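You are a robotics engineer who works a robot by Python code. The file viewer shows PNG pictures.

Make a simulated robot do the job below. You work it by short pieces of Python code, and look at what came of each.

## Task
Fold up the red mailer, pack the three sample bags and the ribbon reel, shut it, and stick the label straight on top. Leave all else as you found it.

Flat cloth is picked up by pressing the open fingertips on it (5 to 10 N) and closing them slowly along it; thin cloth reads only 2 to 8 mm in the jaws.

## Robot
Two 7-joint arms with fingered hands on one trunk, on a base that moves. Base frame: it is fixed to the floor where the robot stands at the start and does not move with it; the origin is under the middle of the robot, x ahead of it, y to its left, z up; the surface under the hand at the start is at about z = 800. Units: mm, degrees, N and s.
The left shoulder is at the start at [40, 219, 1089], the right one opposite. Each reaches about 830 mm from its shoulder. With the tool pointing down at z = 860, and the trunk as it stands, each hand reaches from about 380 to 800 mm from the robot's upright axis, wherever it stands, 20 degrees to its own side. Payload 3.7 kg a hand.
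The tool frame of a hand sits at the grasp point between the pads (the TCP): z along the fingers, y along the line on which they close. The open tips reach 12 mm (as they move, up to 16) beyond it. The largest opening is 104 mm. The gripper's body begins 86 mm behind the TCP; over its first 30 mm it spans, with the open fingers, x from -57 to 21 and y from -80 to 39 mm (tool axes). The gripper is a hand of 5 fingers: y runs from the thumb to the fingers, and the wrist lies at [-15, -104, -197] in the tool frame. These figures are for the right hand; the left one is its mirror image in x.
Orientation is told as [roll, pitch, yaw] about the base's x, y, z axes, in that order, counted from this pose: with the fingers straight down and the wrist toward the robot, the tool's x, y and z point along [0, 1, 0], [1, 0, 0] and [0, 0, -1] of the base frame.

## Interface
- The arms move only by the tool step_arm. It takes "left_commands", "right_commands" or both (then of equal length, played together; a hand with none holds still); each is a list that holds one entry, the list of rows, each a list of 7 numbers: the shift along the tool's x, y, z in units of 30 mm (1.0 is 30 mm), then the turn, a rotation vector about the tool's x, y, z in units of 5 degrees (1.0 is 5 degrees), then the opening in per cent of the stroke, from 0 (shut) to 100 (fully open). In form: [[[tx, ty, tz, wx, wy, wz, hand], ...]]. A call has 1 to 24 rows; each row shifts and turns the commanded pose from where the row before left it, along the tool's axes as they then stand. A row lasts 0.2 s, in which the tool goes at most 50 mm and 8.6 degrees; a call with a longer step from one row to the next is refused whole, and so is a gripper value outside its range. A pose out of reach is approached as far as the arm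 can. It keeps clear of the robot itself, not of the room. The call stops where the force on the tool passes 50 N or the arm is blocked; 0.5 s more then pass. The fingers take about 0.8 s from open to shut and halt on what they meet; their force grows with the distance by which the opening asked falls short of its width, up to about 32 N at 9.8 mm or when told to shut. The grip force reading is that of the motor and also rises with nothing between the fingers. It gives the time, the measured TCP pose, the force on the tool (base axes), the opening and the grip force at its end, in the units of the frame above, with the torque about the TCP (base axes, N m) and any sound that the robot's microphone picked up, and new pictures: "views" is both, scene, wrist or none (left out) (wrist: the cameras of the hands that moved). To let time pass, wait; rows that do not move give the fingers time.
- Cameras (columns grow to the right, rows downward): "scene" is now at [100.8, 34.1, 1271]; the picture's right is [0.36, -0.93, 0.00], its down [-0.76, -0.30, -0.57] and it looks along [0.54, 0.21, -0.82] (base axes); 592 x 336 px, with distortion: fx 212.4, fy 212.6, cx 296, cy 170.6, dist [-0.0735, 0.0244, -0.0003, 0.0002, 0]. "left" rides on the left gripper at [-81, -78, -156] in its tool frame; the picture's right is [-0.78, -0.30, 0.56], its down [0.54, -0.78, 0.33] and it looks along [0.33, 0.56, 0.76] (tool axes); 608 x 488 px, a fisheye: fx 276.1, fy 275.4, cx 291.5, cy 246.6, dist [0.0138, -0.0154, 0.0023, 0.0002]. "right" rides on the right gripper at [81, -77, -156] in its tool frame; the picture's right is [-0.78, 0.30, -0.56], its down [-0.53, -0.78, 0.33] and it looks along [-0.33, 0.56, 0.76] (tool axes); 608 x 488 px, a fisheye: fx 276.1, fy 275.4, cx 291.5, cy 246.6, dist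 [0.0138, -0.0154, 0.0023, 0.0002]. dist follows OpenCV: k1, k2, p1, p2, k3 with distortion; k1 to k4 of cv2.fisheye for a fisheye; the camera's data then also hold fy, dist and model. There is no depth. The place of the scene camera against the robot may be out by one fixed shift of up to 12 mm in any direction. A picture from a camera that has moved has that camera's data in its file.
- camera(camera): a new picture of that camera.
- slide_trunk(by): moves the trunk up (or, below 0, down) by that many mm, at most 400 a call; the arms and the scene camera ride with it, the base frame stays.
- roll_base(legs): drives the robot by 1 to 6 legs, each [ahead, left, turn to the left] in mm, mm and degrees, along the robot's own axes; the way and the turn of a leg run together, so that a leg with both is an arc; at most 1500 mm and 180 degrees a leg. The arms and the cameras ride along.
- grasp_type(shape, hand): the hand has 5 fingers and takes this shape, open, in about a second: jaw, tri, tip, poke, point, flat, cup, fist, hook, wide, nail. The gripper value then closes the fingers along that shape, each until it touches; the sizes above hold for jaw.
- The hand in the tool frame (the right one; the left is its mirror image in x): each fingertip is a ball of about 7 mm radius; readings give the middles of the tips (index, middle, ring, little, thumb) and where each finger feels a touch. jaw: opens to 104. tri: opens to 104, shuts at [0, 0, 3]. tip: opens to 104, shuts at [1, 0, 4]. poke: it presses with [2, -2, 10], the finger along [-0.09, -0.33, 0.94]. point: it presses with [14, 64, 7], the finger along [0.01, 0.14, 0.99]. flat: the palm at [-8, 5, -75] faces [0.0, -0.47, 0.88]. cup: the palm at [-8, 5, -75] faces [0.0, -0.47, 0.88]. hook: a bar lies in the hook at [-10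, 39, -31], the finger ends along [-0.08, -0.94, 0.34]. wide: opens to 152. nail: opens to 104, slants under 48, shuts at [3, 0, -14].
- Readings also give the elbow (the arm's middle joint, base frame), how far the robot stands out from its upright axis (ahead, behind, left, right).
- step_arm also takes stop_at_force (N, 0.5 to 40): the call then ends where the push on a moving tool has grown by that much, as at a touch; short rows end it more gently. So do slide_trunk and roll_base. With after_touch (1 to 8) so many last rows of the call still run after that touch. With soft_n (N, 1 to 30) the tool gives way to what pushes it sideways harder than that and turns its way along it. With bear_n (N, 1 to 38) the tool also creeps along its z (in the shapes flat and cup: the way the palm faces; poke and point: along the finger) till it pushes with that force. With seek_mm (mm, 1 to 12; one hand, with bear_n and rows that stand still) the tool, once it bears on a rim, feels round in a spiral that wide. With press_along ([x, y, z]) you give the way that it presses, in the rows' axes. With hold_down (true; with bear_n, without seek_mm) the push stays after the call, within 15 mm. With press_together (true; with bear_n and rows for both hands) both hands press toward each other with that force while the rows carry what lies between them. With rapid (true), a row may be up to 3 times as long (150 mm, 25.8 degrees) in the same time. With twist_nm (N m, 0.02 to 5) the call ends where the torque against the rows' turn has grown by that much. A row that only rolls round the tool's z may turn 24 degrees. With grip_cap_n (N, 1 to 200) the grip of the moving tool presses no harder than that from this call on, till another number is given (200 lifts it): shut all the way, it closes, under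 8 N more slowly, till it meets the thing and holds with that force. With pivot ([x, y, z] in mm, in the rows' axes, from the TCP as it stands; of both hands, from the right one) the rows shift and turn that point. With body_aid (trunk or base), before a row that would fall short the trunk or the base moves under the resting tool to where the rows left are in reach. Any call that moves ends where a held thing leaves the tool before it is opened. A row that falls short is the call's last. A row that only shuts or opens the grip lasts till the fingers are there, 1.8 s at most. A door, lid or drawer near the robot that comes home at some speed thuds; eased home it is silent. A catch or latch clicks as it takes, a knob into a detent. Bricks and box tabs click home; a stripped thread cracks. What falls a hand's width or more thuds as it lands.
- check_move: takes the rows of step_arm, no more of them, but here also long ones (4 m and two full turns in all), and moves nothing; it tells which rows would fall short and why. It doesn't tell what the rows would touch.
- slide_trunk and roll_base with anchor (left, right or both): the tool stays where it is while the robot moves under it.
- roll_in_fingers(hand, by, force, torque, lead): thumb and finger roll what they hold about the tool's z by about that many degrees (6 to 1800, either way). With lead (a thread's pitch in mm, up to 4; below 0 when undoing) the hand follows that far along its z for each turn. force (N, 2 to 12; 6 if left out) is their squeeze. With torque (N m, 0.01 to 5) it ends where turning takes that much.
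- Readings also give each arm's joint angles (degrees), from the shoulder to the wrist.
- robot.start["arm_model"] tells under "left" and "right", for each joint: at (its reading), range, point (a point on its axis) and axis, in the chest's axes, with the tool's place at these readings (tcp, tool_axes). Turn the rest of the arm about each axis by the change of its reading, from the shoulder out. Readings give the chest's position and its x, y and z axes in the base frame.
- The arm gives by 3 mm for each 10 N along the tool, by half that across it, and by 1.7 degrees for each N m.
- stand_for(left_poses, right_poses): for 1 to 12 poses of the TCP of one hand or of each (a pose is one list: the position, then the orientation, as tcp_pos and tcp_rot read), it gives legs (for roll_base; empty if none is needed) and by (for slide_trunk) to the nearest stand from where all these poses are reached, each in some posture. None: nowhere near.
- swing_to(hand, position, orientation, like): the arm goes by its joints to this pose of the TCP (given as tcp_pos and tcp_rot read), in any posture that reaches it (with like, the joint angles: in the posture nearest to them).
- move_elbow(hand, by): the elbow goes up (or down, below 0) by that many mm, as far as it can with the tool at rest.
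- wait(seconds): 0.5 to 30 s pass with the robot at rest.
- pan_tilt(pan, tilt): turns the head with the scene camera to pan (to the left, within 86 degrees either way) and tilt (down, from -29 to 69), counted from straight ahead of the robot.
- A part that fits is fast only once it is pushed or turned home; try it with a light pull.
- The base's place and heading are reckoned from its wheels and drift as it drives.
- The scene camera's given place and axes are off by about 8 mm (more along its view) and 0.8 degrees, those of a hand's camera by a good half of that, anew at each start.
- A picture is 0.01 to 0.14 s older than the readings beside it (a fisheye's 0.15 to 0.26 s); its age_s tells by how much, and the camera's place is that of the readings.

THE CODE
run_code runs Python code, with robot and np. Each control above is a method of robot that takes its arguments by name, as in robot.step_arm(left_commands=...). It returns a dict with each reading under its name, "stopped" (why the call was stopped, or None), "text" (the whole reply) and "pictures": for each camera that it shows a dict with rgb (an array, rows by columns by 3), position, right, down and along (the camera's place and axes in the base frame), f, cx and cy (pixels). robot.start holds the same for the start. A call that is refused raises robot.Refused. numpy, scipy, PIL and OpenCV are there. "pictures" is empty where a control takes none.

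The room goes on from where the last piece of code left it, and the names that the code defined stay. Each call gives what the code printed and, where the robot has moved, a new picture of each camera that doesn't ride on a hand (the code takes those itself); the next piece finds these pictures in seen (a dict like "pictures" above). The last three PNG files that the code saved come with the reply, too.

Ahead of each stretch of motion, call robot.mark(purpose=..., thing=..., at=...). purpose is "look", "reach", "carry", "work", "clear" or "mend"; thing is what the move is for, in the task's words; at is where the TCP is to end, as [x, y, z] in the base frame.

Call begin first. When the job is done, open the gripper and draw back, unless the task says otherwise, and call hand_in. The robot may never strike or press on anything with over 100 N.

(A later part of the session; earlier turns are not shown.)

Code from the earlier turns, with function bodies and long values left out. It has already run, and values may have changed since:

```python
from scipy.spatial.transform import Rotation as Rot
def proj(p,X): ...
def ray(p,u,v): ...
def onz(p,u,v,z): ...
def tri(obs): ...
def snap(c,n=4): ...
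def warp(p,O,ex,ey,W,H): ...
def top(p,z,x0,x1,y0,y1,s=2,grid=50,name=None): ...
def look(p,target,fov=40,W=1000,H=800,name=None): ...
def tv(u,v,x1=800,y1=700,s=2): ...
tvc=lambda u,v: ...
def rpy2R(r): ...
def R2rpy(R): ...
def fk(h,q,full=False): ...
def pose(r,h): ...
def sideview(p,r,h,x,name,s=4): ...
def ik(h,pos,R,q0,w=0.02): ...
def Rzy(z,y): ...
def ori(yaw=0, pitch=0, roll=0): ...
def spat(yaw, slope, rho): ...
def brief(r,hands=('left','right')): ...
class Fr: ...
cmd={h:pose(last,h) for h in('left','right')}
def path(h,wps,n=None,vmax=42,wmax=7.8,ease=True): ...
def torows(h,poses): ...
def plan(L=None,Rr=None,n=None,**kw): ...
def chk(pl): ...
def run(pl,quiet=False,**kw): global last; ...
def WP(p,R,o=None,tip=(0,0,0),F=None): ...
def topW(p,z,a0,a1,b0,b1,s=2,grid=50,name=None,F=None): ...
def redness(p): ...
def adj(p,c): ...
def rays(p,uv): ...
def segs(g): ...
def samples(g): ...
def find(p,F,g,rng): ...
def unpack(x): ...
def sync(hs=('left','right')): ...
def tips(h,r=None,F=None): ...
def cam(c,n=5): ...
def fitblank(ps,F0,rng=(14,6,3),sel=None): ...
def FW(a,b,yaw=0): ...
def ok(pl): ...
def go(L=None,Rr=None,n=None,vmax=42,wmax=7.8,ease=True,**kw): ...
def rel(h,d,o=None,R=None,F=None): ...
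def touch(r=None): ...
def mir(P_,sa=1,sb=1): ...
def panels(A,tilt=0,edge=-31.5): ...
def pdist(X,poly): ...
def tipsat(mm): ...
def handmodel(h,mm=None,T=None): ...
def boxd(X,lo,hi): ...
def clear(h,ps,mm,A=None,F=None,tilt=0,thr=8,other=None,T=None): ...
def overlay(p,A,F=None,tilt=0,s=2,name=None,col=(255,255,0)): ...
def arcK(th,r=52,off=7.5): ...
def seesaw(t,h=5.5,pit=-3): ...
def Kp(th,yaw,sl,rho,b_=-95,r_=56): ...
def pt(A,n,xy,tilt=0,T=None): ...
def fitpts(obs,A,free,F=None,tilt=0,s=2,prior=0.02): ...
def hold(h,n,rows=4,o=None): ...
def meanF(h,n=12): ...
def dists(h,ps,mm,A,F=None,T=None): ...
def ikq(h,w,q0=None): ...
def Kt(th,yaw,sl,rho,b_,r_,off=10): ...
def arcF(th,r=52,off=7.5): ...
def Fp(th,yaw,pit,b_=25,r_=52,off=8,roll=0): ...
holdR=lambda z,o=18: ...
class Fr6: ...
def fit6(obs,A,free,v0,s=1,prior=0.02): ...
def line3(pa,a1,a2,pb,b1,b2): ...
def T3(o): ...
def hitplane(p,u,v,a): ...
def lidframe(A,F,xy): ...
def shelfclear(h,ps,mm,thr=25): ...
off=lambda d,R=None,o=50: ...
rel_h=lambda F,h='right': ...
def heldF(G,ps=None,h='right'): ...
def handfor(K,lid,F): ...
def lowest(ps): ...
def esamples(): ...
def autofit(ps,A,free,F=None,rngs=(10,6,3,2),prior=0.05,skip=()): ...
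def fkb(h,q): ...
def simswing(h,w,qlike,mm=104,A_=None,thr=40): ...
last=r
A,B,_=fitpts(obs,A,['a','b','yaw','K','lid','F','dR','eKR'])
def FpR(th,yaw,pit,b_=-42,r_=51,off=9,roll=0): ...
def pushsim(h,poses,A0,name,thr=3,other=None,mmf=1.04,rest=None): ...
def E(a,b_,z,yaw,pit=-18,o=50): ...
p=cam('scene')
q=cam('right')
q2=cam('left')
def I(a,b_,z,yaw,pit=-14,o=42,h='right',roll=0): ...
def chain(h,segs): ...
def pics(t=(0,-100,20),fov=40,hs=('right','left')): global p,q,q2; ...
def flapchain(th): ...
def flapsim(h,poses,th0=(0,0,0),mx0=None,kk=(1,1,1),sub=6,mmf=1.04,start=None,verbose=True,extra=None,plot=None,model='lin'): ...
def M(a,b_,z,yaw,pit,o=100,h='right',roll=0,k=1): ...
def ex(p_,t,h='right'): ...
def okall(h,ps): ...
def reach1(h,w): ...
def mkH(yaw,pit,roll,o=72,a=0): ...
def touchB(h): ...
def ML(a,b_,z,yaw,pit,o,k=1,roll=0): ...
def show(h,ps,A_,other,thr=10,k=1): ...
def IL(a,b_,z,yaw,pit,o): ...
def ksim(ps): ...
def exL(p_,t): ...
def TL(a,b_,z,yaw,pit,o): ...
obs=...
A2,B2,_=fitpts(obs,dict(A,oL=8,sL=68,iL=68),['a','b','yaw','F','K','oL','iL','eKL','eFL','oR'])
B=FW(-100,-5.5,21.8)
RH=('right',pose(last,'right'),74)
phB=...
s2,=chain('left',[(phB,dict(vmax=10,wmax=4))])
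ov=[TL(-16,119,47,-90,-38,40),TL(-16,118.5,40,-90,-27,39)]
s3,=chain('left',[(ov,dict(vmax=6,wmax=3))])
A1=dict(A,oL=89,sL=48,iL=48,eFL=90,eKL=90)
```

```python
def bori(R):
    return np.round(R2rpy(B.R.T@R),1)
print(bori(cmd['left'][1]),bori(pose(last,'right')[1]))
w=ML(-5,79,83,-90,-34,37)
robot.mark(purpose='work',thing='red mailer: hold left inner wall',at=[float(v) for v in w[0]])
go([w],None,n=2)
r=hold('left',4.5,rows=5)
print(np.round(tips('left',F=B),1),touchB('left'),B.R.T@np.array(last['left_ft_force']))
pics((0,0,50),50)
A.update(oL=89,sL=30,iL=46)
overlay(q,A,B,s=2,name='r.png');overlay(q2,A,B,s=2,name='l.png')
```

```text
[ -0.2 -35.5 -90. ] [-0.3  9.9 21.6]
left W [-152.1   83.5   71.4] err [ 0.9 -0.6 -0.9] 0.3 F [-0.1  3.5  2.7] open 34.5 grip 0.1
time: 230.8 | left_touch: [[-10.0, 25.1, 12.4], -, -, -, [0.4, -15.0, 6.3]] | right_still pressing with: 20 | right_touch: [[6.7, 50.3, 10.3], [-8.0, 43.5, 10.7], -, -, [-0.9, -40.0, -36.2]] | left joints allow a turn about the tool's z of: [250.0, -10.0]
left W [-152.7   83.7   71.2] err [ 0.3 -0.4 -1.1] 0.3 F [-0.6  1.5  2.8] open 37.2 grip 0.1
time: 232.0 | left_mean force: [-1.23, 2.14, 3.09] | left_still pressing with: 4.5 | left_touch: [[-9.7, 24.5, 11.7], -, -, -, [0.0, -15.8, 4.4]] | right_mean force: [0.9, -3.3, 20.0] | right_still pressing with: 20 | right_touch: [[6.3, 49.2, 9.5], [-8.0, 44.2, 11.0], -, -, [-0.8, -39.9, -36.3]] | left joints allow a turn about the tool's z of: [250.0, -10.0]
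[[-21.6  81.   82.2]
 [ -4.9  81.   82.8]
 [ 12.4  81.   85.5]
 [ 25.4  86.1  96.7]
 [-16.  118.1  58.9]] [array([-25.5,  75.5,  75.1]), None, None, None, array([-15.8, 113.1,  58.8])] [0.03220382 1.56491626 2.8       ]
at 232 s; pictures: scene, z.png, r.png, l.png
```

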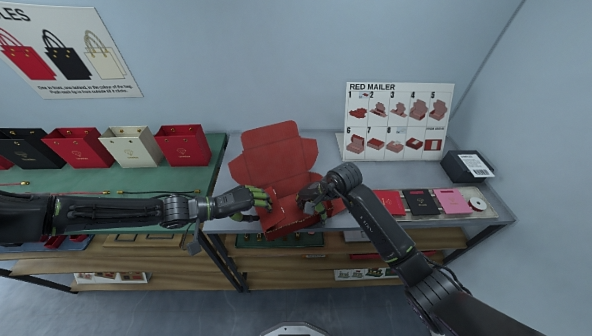

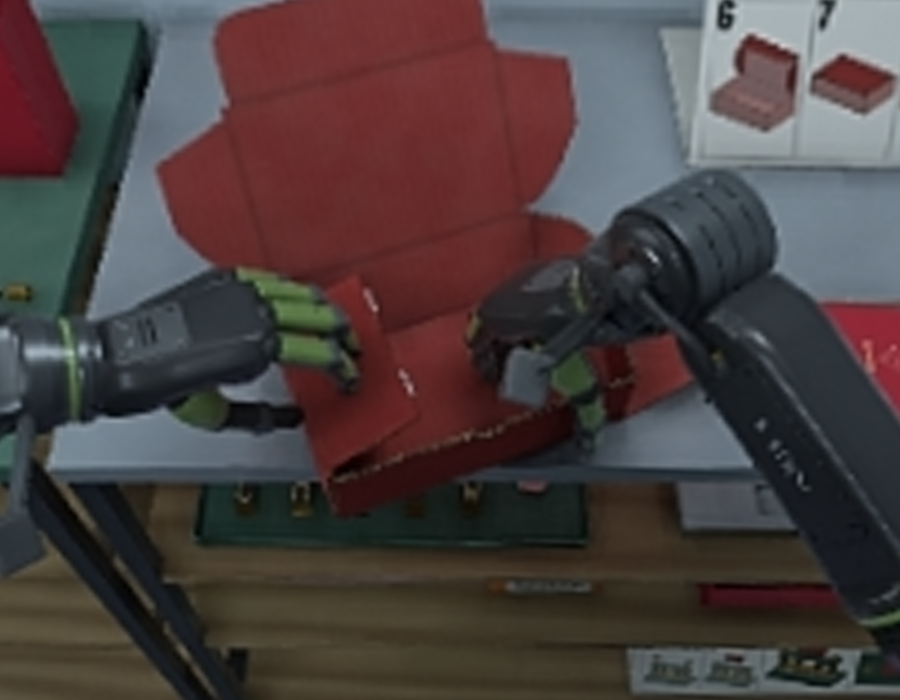

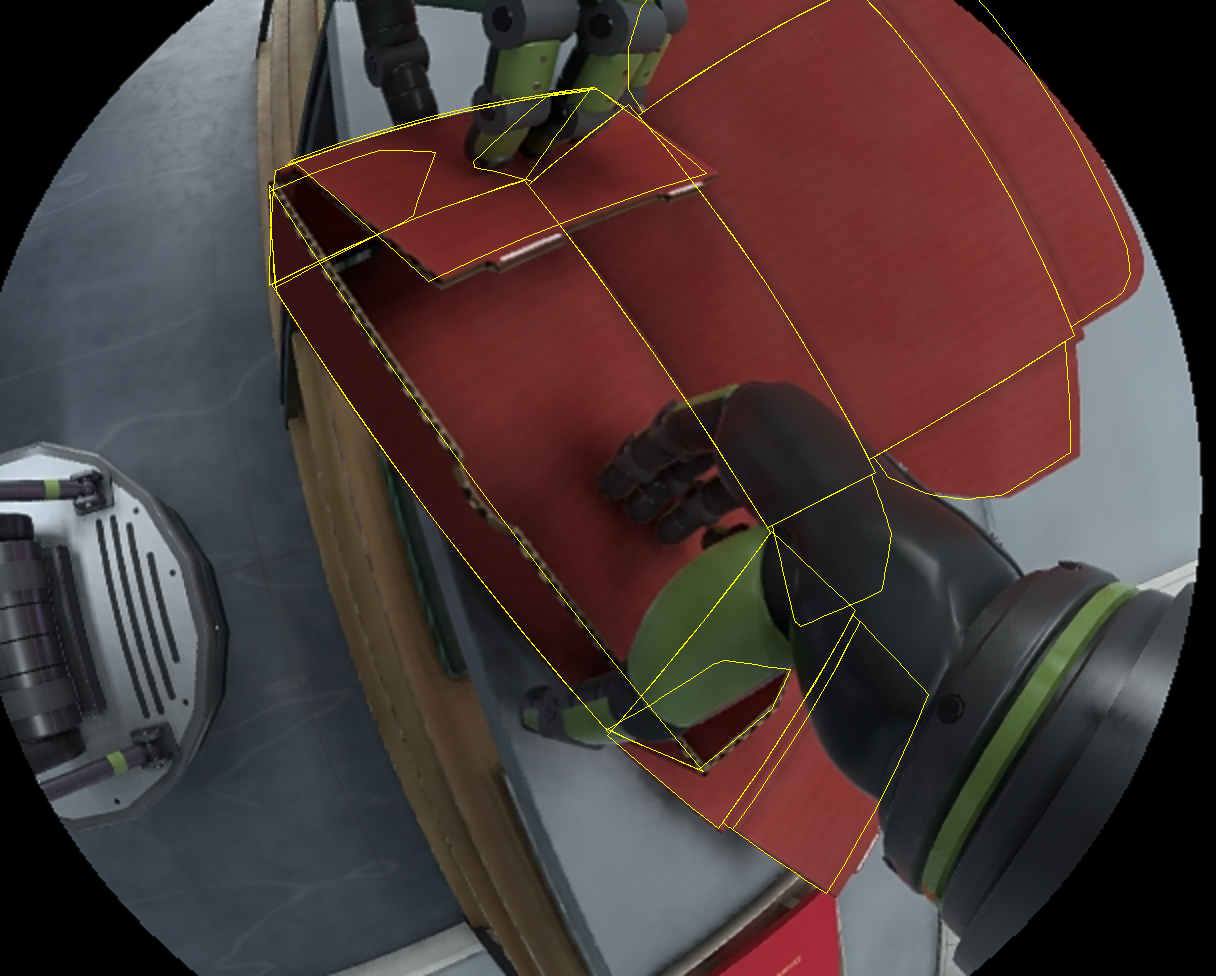

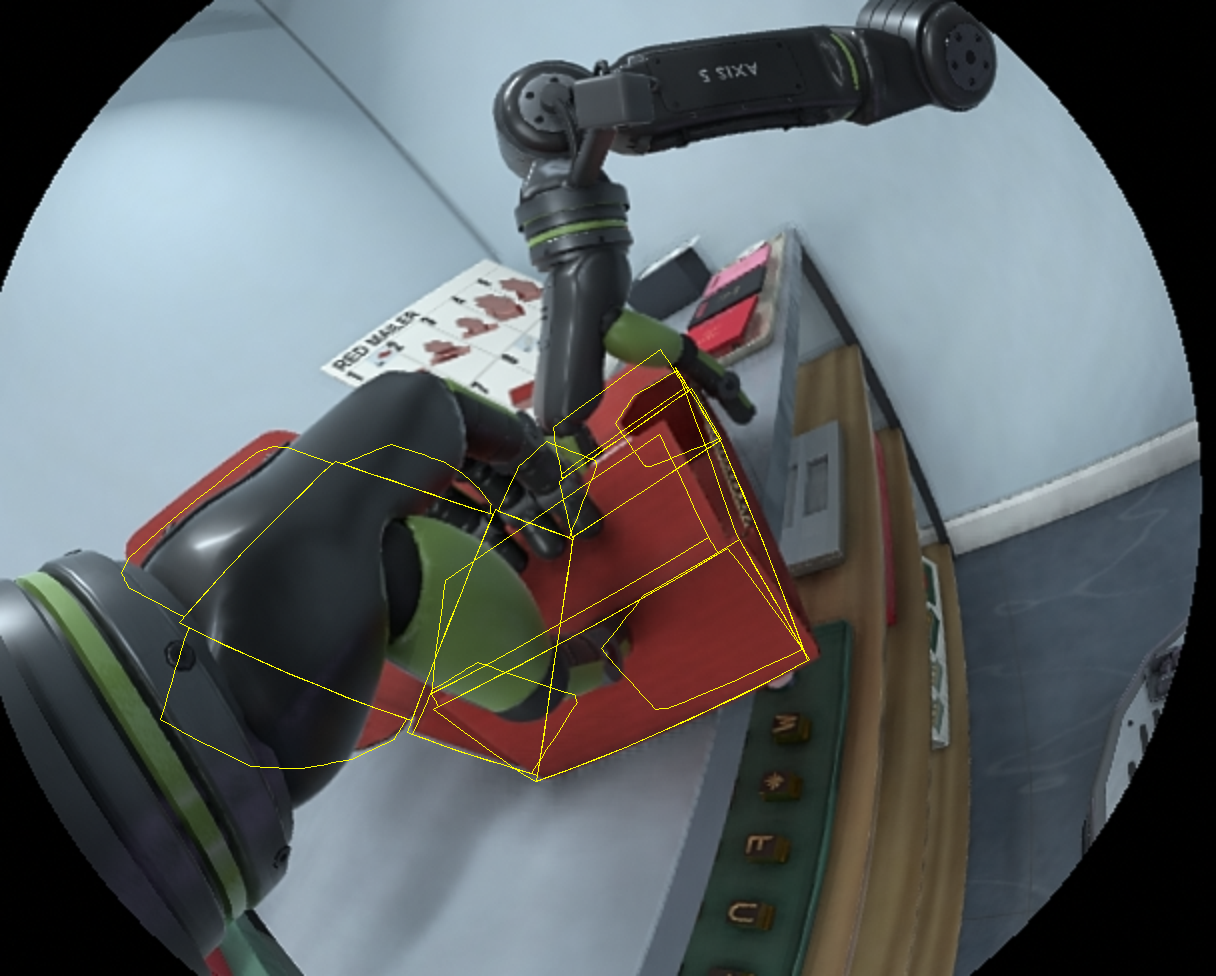

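```python
print(last['left_fingertips'],last['left_touch'],last['left_ft_torque'])
look(q2,B.p([-16,114,58]),22,900,700,'a.png')
look(q,B.p([-16,114,58]),22,900,700,'b.png')
look(p,B.p([-16,114,58]),16,900,700,'c.png')
```

```text
[[-5.8, 23.9, 2.8], [10.8, 24.2, 2.2], [28.1, 25.7, -0.1], [41.1, 27.7, -12.3], [-0.2, -19.9, 1.5]] [[-9.7, 24.5, 11.7], None, None, None, [0.0, -15.8, 4.4]] [-0.09, 0.01, 0.01]
at 232 s; pictures: a.png, b.png, c.png
```

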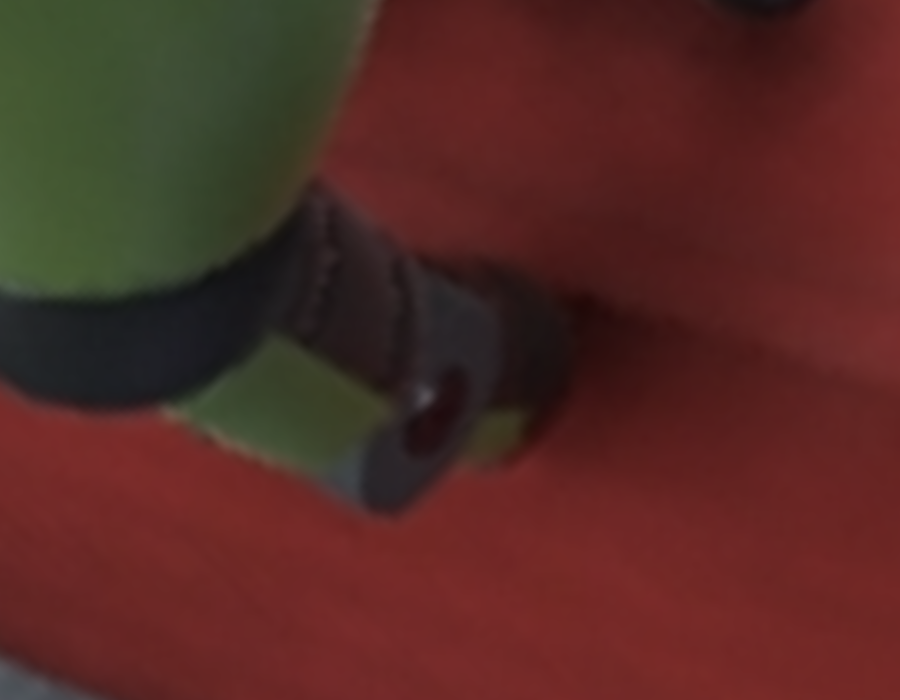

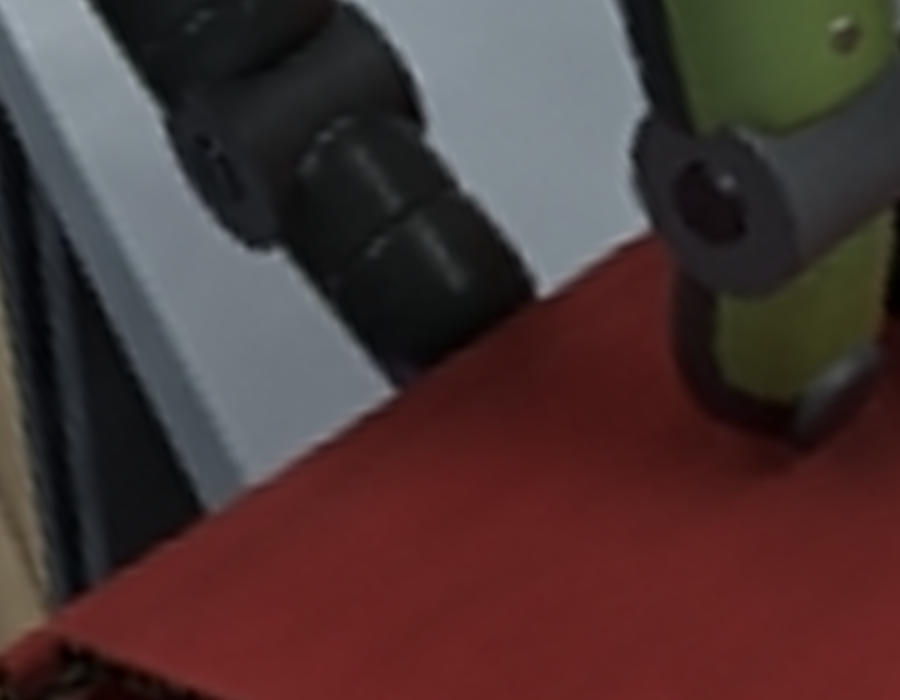

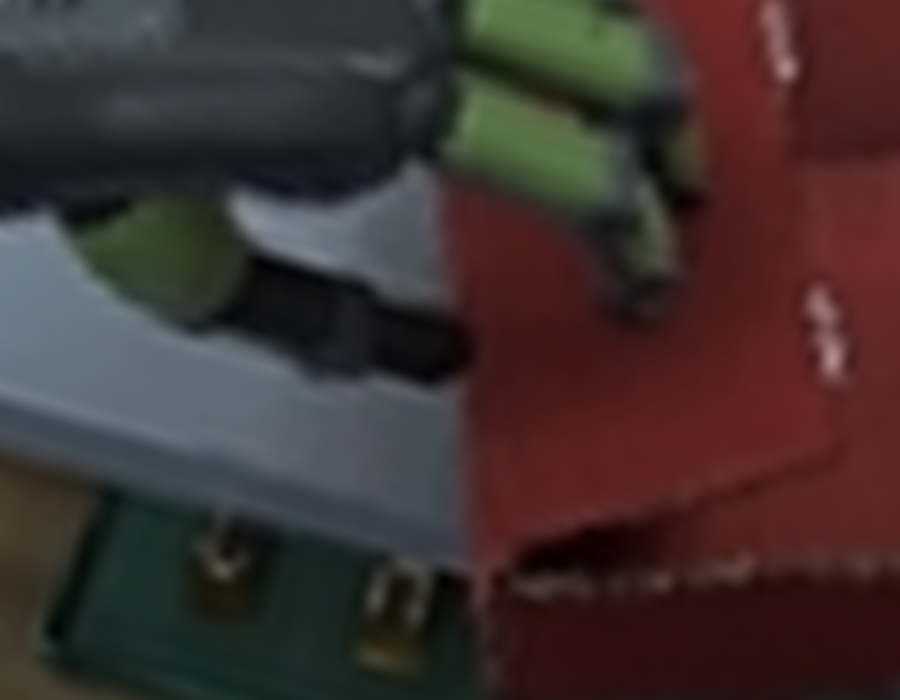

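```python
LH=('left',pose(last,'left'),37)
A.update(eFR=70,eKR=62,K=60,lid=-2)
def TR(a,b_,z,yaw,pit,o,roll=0): return WP([a,b_,z],ori(yaw,pit,roll),o,(0,0,0),B)
up=[rel('right',[-3,0,56],72,F=B)]
tr=[TR(-12,-88,104,52,2,60,-6),TR(30,-122,104,78,-4,50,-12),TR(38,-130,92,85,-5,48,-12)]
s0,s1=chain('right',[(up,dict(n=6,ease=False)),(tr,dict(vmax=28,wmax=7))]);print(len(s0+s1),ok({'right':s0+s1}))
show('right',s0+s1,dict(A,F=74),LH,thr=20)
fin=TR(42,-130,46,85,-5,48,-12);print(reach1('right',fin),clear('right',fin,50,A,thr=15))
def rotK(w,d):
    ax=B.R@np.array([0,-1.,0]);Rk=Rot.from_rotvec(ax*np.radians(d)).as_matrix();c=B.p([66.5,0,-0.8]);return (c+Rk@(w[0]-c),Rk@w[1],w[2])
g=TR(42,-105,45,88,-3,0,-12)
for d in (0,10,20,28):
    w=rotK(g,d);print(d,np.round(B.inv(w[0])),bori(w[1]),reach1('right',w),clear('right',w,3,dict(A,K=60+d,eKR=90,F=73,lid=-3),thr=12,other=LH))
```

```text
19 True
[ -6. -42.  17.] [-91. -64.  35.] table:mid 13, base:mid 10, F:thb -6
[ -6. -42.  27.] [-91. -64.  45.] base:mid 20, F:thb -4
[ -7. -42.  36.] [-92. -64.  54.] F:thb -1
[ -7. -42.  45.] [-92. -64.  63.] F:thb 1
[ -8. -42.  55.] [-93. -64.  73.] F:thb 8
[ -8. -42.  64.] [-93. -64.  82.] F:thb 16
[ -6. -43.  68.] [-89. -69.  85.] F:thb 18
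[ -1. -47.  77.] [-80. -79.  90.] 
[  4. -51.  84.] [-71. -89.  95.] 
[  8. -55.  91.] [-61. -99.  99.] 
[ 13. -59.  96.] [ -50. -108.  102.] 
[ 19. -64.  99.] [ -39. -116.  103.] 
[ 24. -69. 100.] [ -28. -124.  102.] 
[ 30. -74. 101.] [ -15. -132.  101.] 
[ 36. -80. 102.] [  -2. -140.  100.] 
[ 42. -85. 103.] [  10. -147.   99.] 
[ 47. -91. 104.] [  22. -154.   99.] 
[ 51. -97.  98.] [  32. -160.   92.] 
[  52. -100.   93.] [  36. -162.   86.] 
True K:lit 15, lid:lit 14, eKR:ring 7, oR:thb 9, sR:thb 9, iR:thb 9, dR:lit 14
0 [  42. -105.   45.] [-12.  -3.  88.] True eKR:ring 1
10 [  34. -105.   40.] [-22.   -3.3  88.6] True eKR:ring 1
20 [  28. -105.   34.] [-32.   -3.5  89.1] True eFR:then 9, eKR:ring 1
28 [  23. -105.   28.] [-40.   -3.6  89.6] True eFR:then -5, eKR:ring 1
at 232 s; pictures: scene
```

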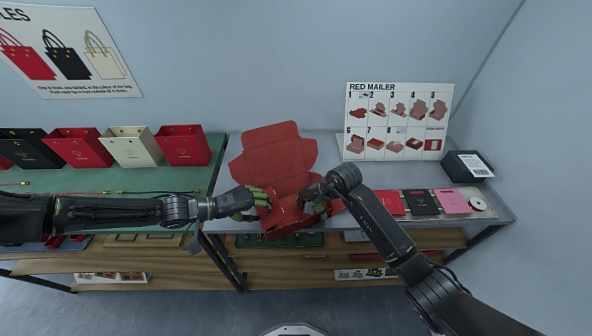

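```python
tr=[TR(-12,-88,108,52,2,60,-6),TR(30,-122,110,78,-4,50,-10),TR(38,-130,102,85,-5,48,-10)]
s0,s1=chain('right',[(up,dict(n=6,ease=False)),(tr,dict(vmax=28,wmax=7))]);assert ok({'right':s0+s1})
robot.mark(purpose='reach',thing='red mailer: back right ear, to hold the back wall upright',at=[float(v) for v in s1[-1][0]])
r=run({'right':s0+s1});sync(('right',))
print(np.round(tips('left',F=B),1),touchB('left'),B.R.T@np.array(last['left_ft_force']))
pics((0,0,50),50)
overlay(q,dict(A,F=73),B,s=2,name='r.png');overlay(q2,dict(A,F=73),B,s=2,name='l.png')
```

```text
right W [ -14.5 -112.2   86.4] err [  1.9  -0.1 -15.6] 2.1 F [-0.1  0.2  0.8] open 49.7 grip 0.0
time: 236.9 | left_still pressing with: 4.5 | left_touch: [[-9.3, 24.2, 10.7], [9.9, 22.8, 11.2], -, -, -] | right joints allow a turn about the tool's z of: [80.0, -20.0]
[[-21.9  80.6  78.5]
 [ -4.   78.8  79.5]
 [ 12.2  79.7  82.7]
 [ 25.2  84.8  93.9]
 [-16.1 116.7  56. ]] [array([-25.3,  75. ,  73.1]), array([-6.1, 75.8, 71.8]), None, None, None] [0.7913859  1.50456251 4.        ]
at 237 s; pictures: scene, z.png, r.png, l.png
```

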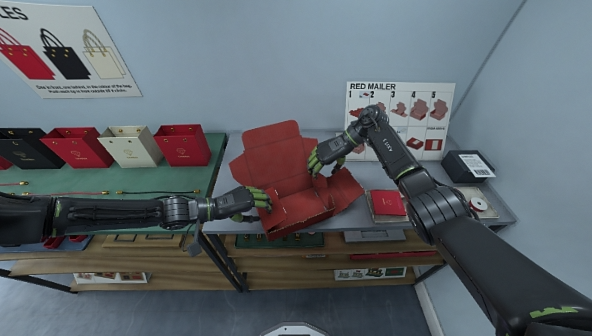

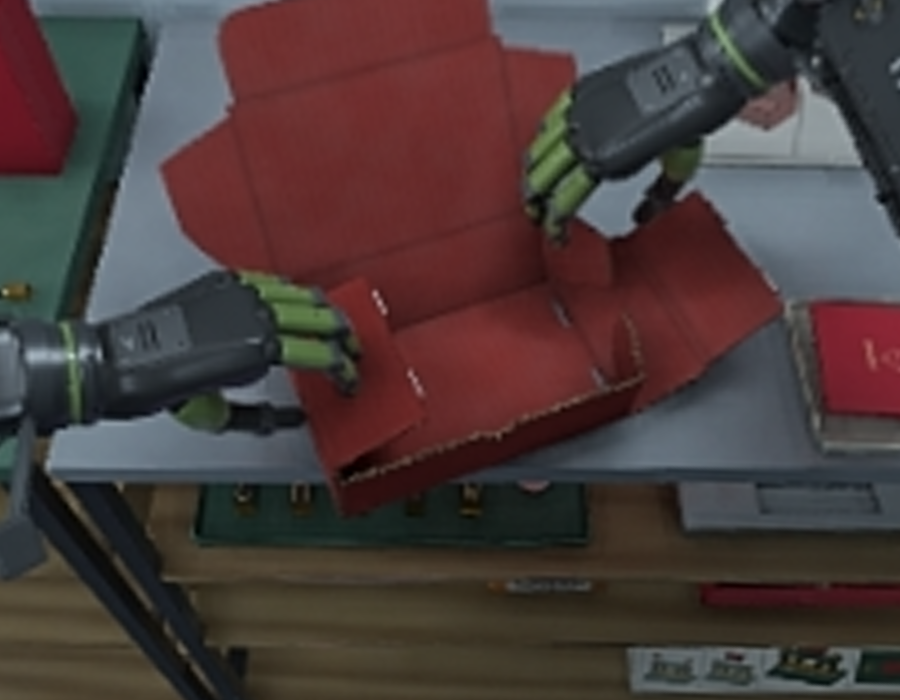

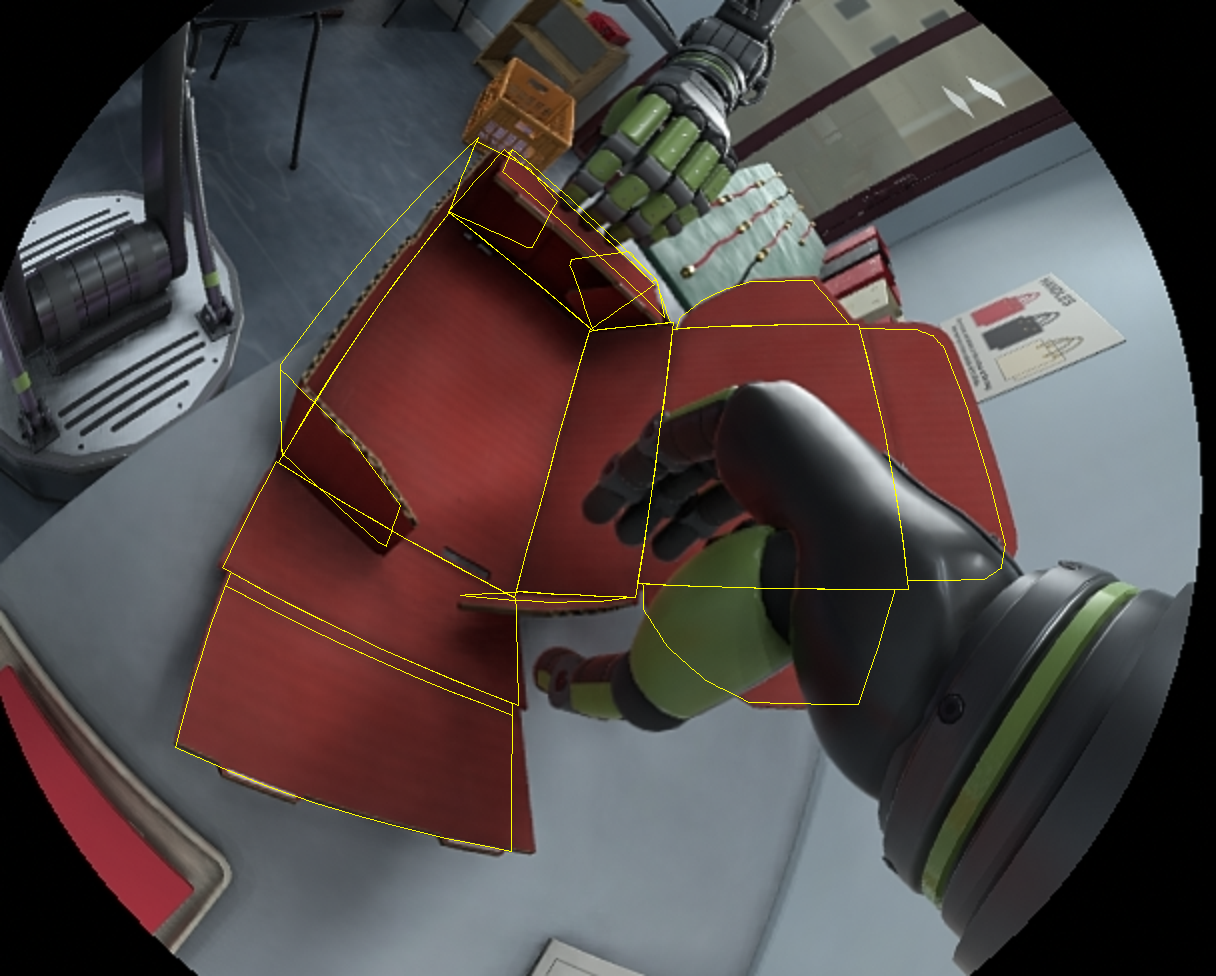

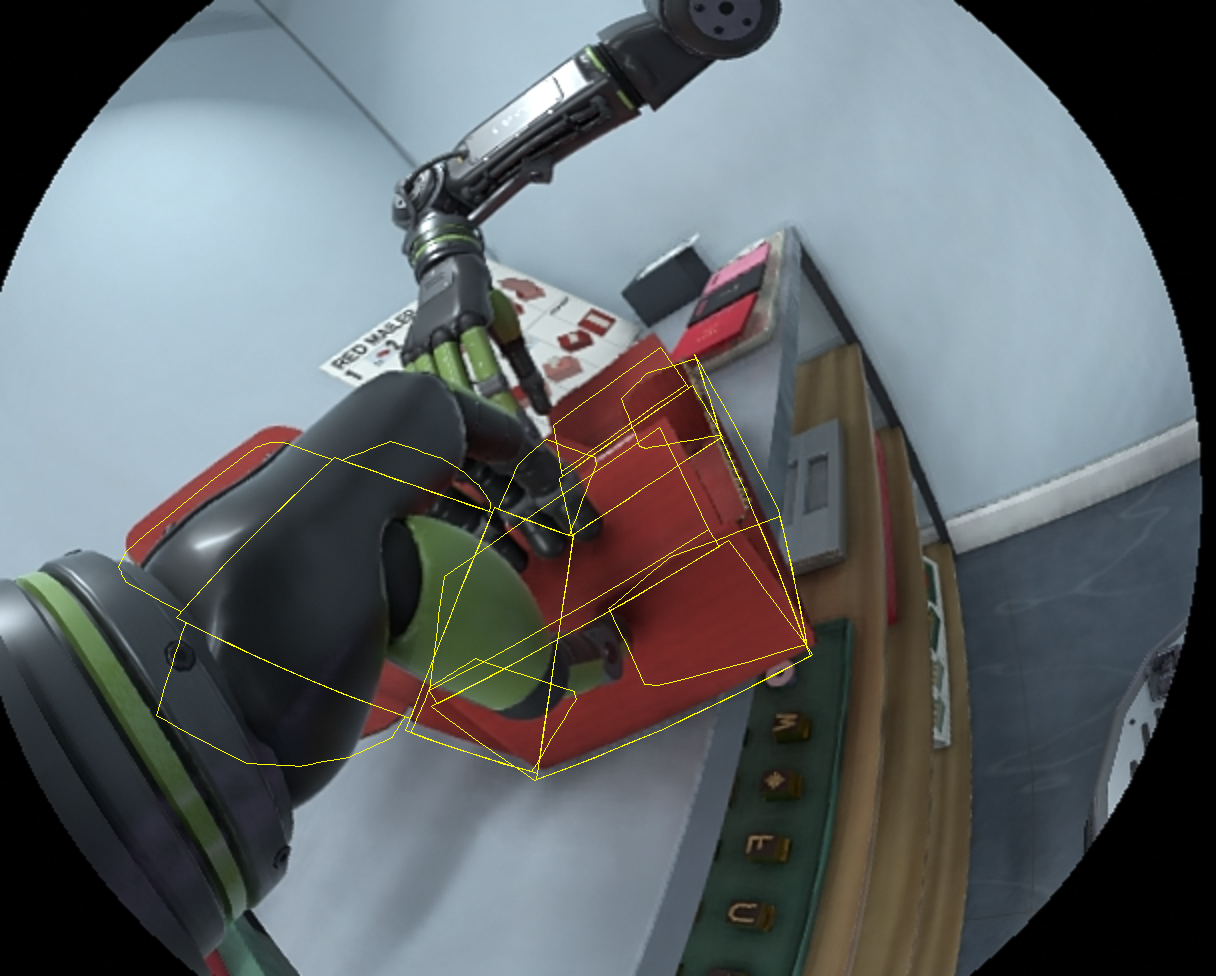

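```python
obs=[(q,'base',(35,-101.5),467,561),(q,'iR',(-61,-239),177,744),(q,'iR',(61,-239),535,852),(q,'oR',(-67.5,-171.5),222,569),(q,'oR',(67.5,-171.5),527,708),(q,'F',(-129.5,-105),303,386),(q,'dL',(233,152),816,277),
 (q,'eKR',(72,-167),459,606),(q,'eFR',(-72,-167),386,553),(q,'eFR',(-111.5,-167),416,523),(q,'base',(-66.5,-105),284,457),(q,'K',(129.5,-105),640,598),
 (q2,'base',(66.5,108.5),545,768),(q2,'base',(-66.5,108.5),814,641),(q2,'iR',(-61,-239),657,334),(q2,'iL',(-61,239),667,418)]
A2,B2,_=fitpts(obs,dict(A,F=84),['a','b','yaw','F','K','lid','oL','iL','eKR','eFR','oR'])
overlay(q,A2,B2,s=2,name='r.png');overlay(q2,A2,B2,s=2,name='l.png')
im=overlay(p,A2,B2,s=5);im.crop((1000,560,2050,1360)).save('c.png')
```

```text
{'a': -100.7, 'b': -9.4, 'yaw': 22.3, 'F': 83.6, 'K': 59.0, 'lid': 0.2, 'oL': 98.9, 'iL': 38.3, 'eKR': 60.3, 'eFR': 74.5, 'oR': 29.2} res [1.3 1.2 1.7 1.5 1.8 0.7 2.8 0.2 0.2 0.7 4.8 3.8 2.8 1.6 2.7 0. ]
at 237 s; pictures: r.png, l.png, c.png
```

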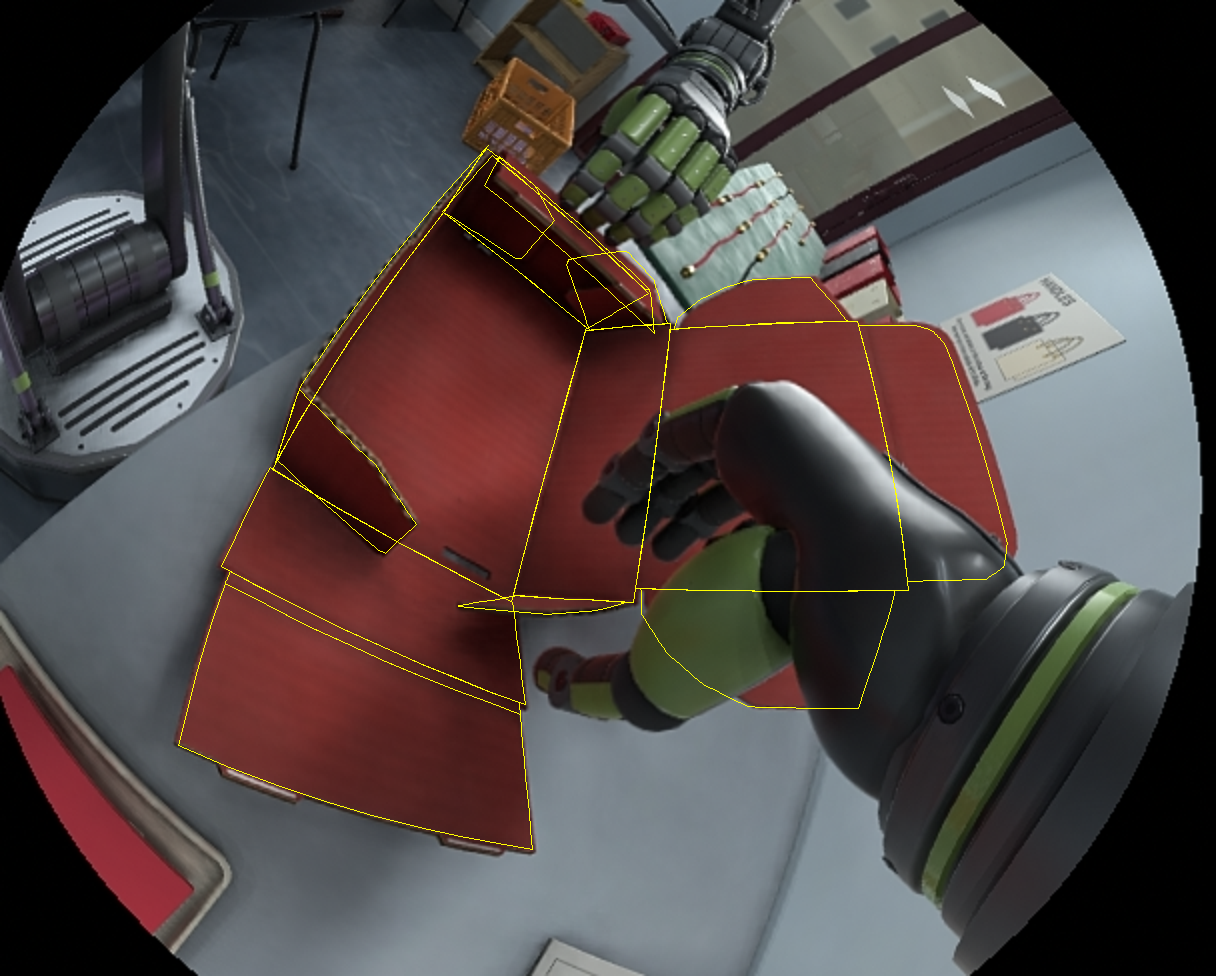

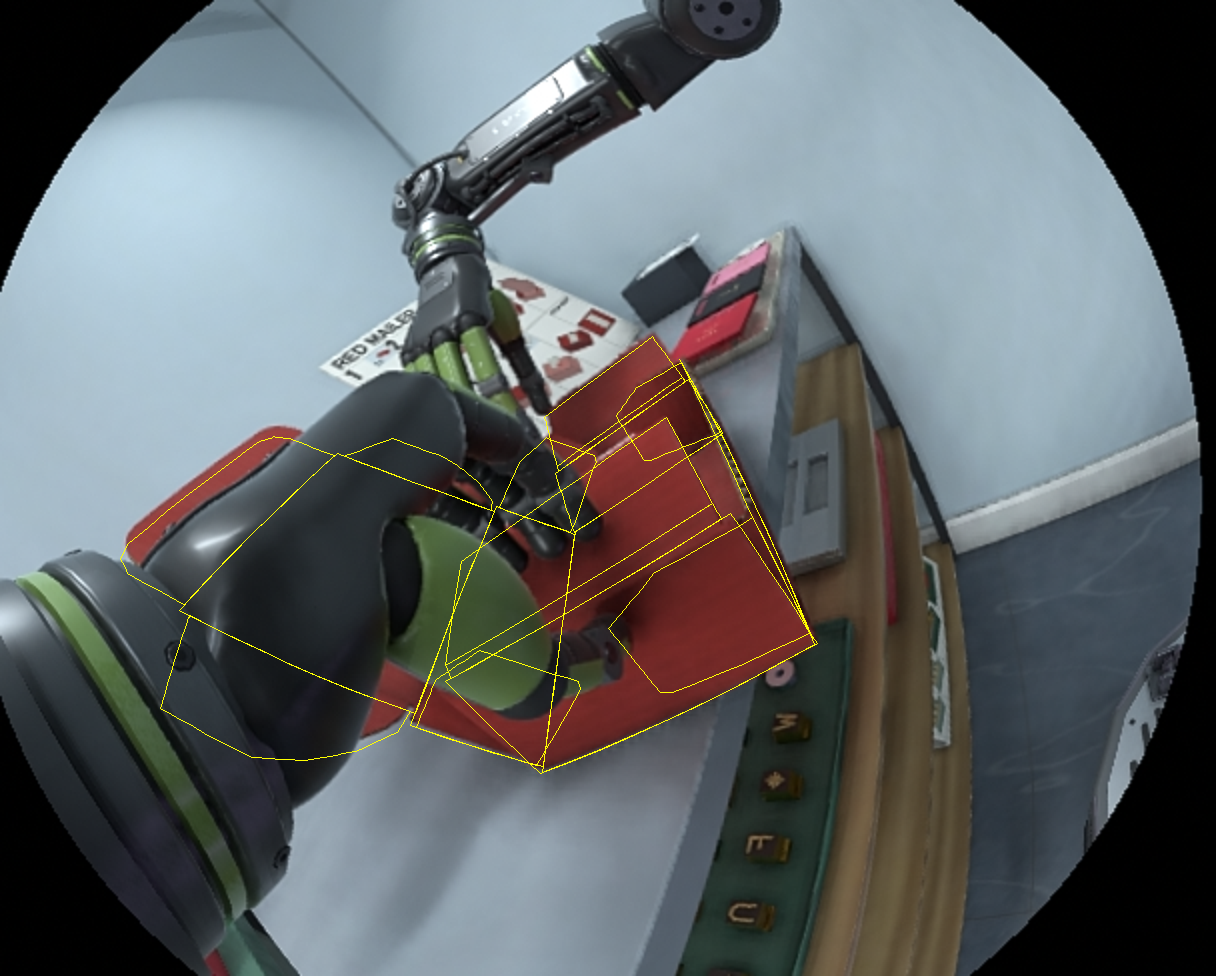

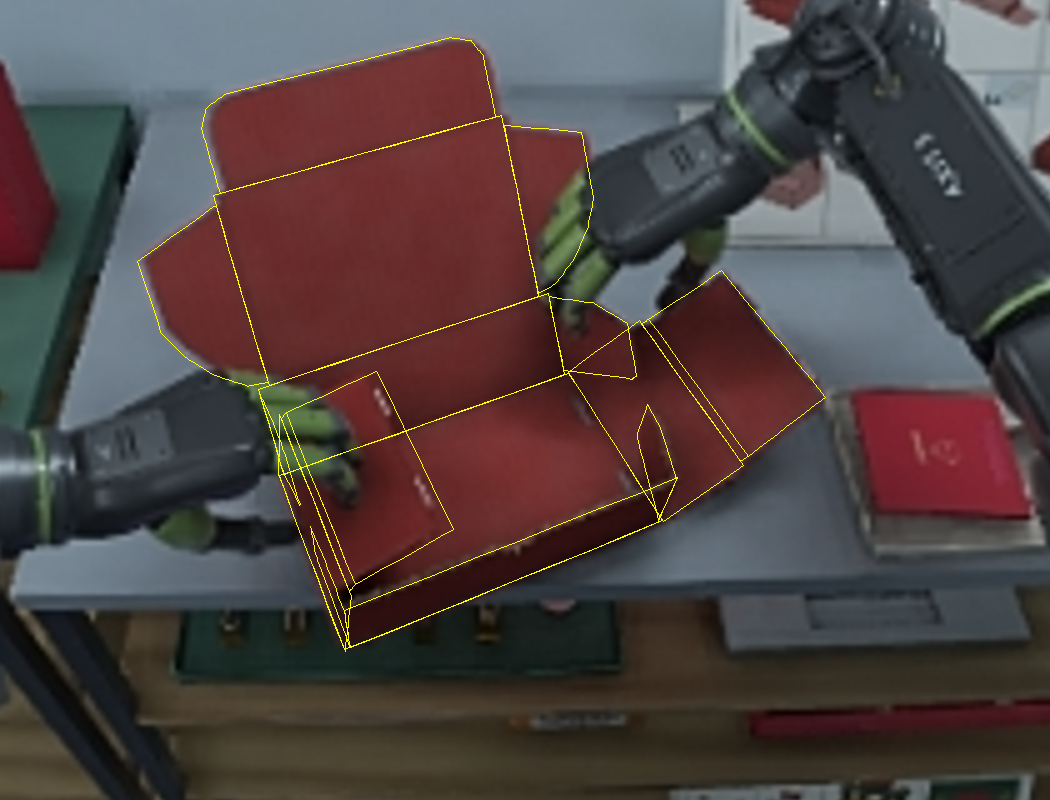

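```python
B=B2;A.update(A2);A.update(oL=91,sL=45,iL=35)
LH=('left',pose(last,'left'),37)
dn=[TR(41,-115,72,87,-3,68,-10),TR(43,-110,48,88,-2,68,-10)]
cl=[TR(43,-107,46,88,-2,40,-10),TR(43,-105,45,88,-2,10,-10)]
s0,s1=chain('right',[(dn,dict(vmax=14)),(cl,dict(n=4,ease=False))]);s1=s1+[(s1[-1][0],s1[-1][1],0)];assert ok({'right':s0+s1})
show('right',s0,A,LH,thr=14)
robot.mark(purpose='reach',thing='red mailer: back right ear, to hold the back wall upright',at=[float(v) for v in s1[-1][0]])
r=run({'right':s0+s1})
print(np.round(tips('right',F=B),1),touchB('right'));print(B.R.T@np.array(last['left_ft_force']))
pics((0,0,50),50)
overlay(q,dict(A,eKR=90),B,s=2,name='r.png')
```

```text
[ 55. -92.  83.] [  38. -159.   79.] 
[ 55. -80.  77.] [  38. -157.   72.] 
[ 55. -73.  69.] [  40. -157.   65.] eKR:thb 14
[ 56. -70.  61.] [  41. -154.   57.] eKR:thb 11
[ 56. -69.  52.] [  42. -153.   48.] eKR:thb 10, oR:thb 13, sR:thb 13
[ 56. -68.  47.] [  42. -153.   44.] eKR:thb 9, oR:thb 10, sR:thb 10, iR:thb 12
right W [-22.3 -89.8  47.7] err [-1.3  0.4  2.7] 0.4 F [-0.   0.8  1.6] open 16.1 grip 31.6
time: 239.9 | left_still pressing with: 4.5 | left_touch: [[-8.6, 25.0, 10.7], [11.0, 22.7, 12.2], -, -, -] | right_touch: [[6.8, 8.3, 1.9], [-9.3, 7.5, 0.6], -, -, [2.4, 5.8, -3.6]] | right joints allow a turn about the tool's z of: [80.0, -20.0]
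[[  35.8  -91.6   45.7]
 [  51.8  -92.8   47.8]
 [  69.2  -92.1   53.8]
 [  83.   -91.9   68. ]
 [  38.6 -102.4   49.8]] [array([ 35.9, -95.5,  44.9]), array([ 51.5, -97. ,  49. ]), None, None, array([ 39.2, -98.3,  51. ])]
[-0.5425378   1.31364102  4.2       ]
at 240 s; pictures: scene, z.png, l.png, r.png
```

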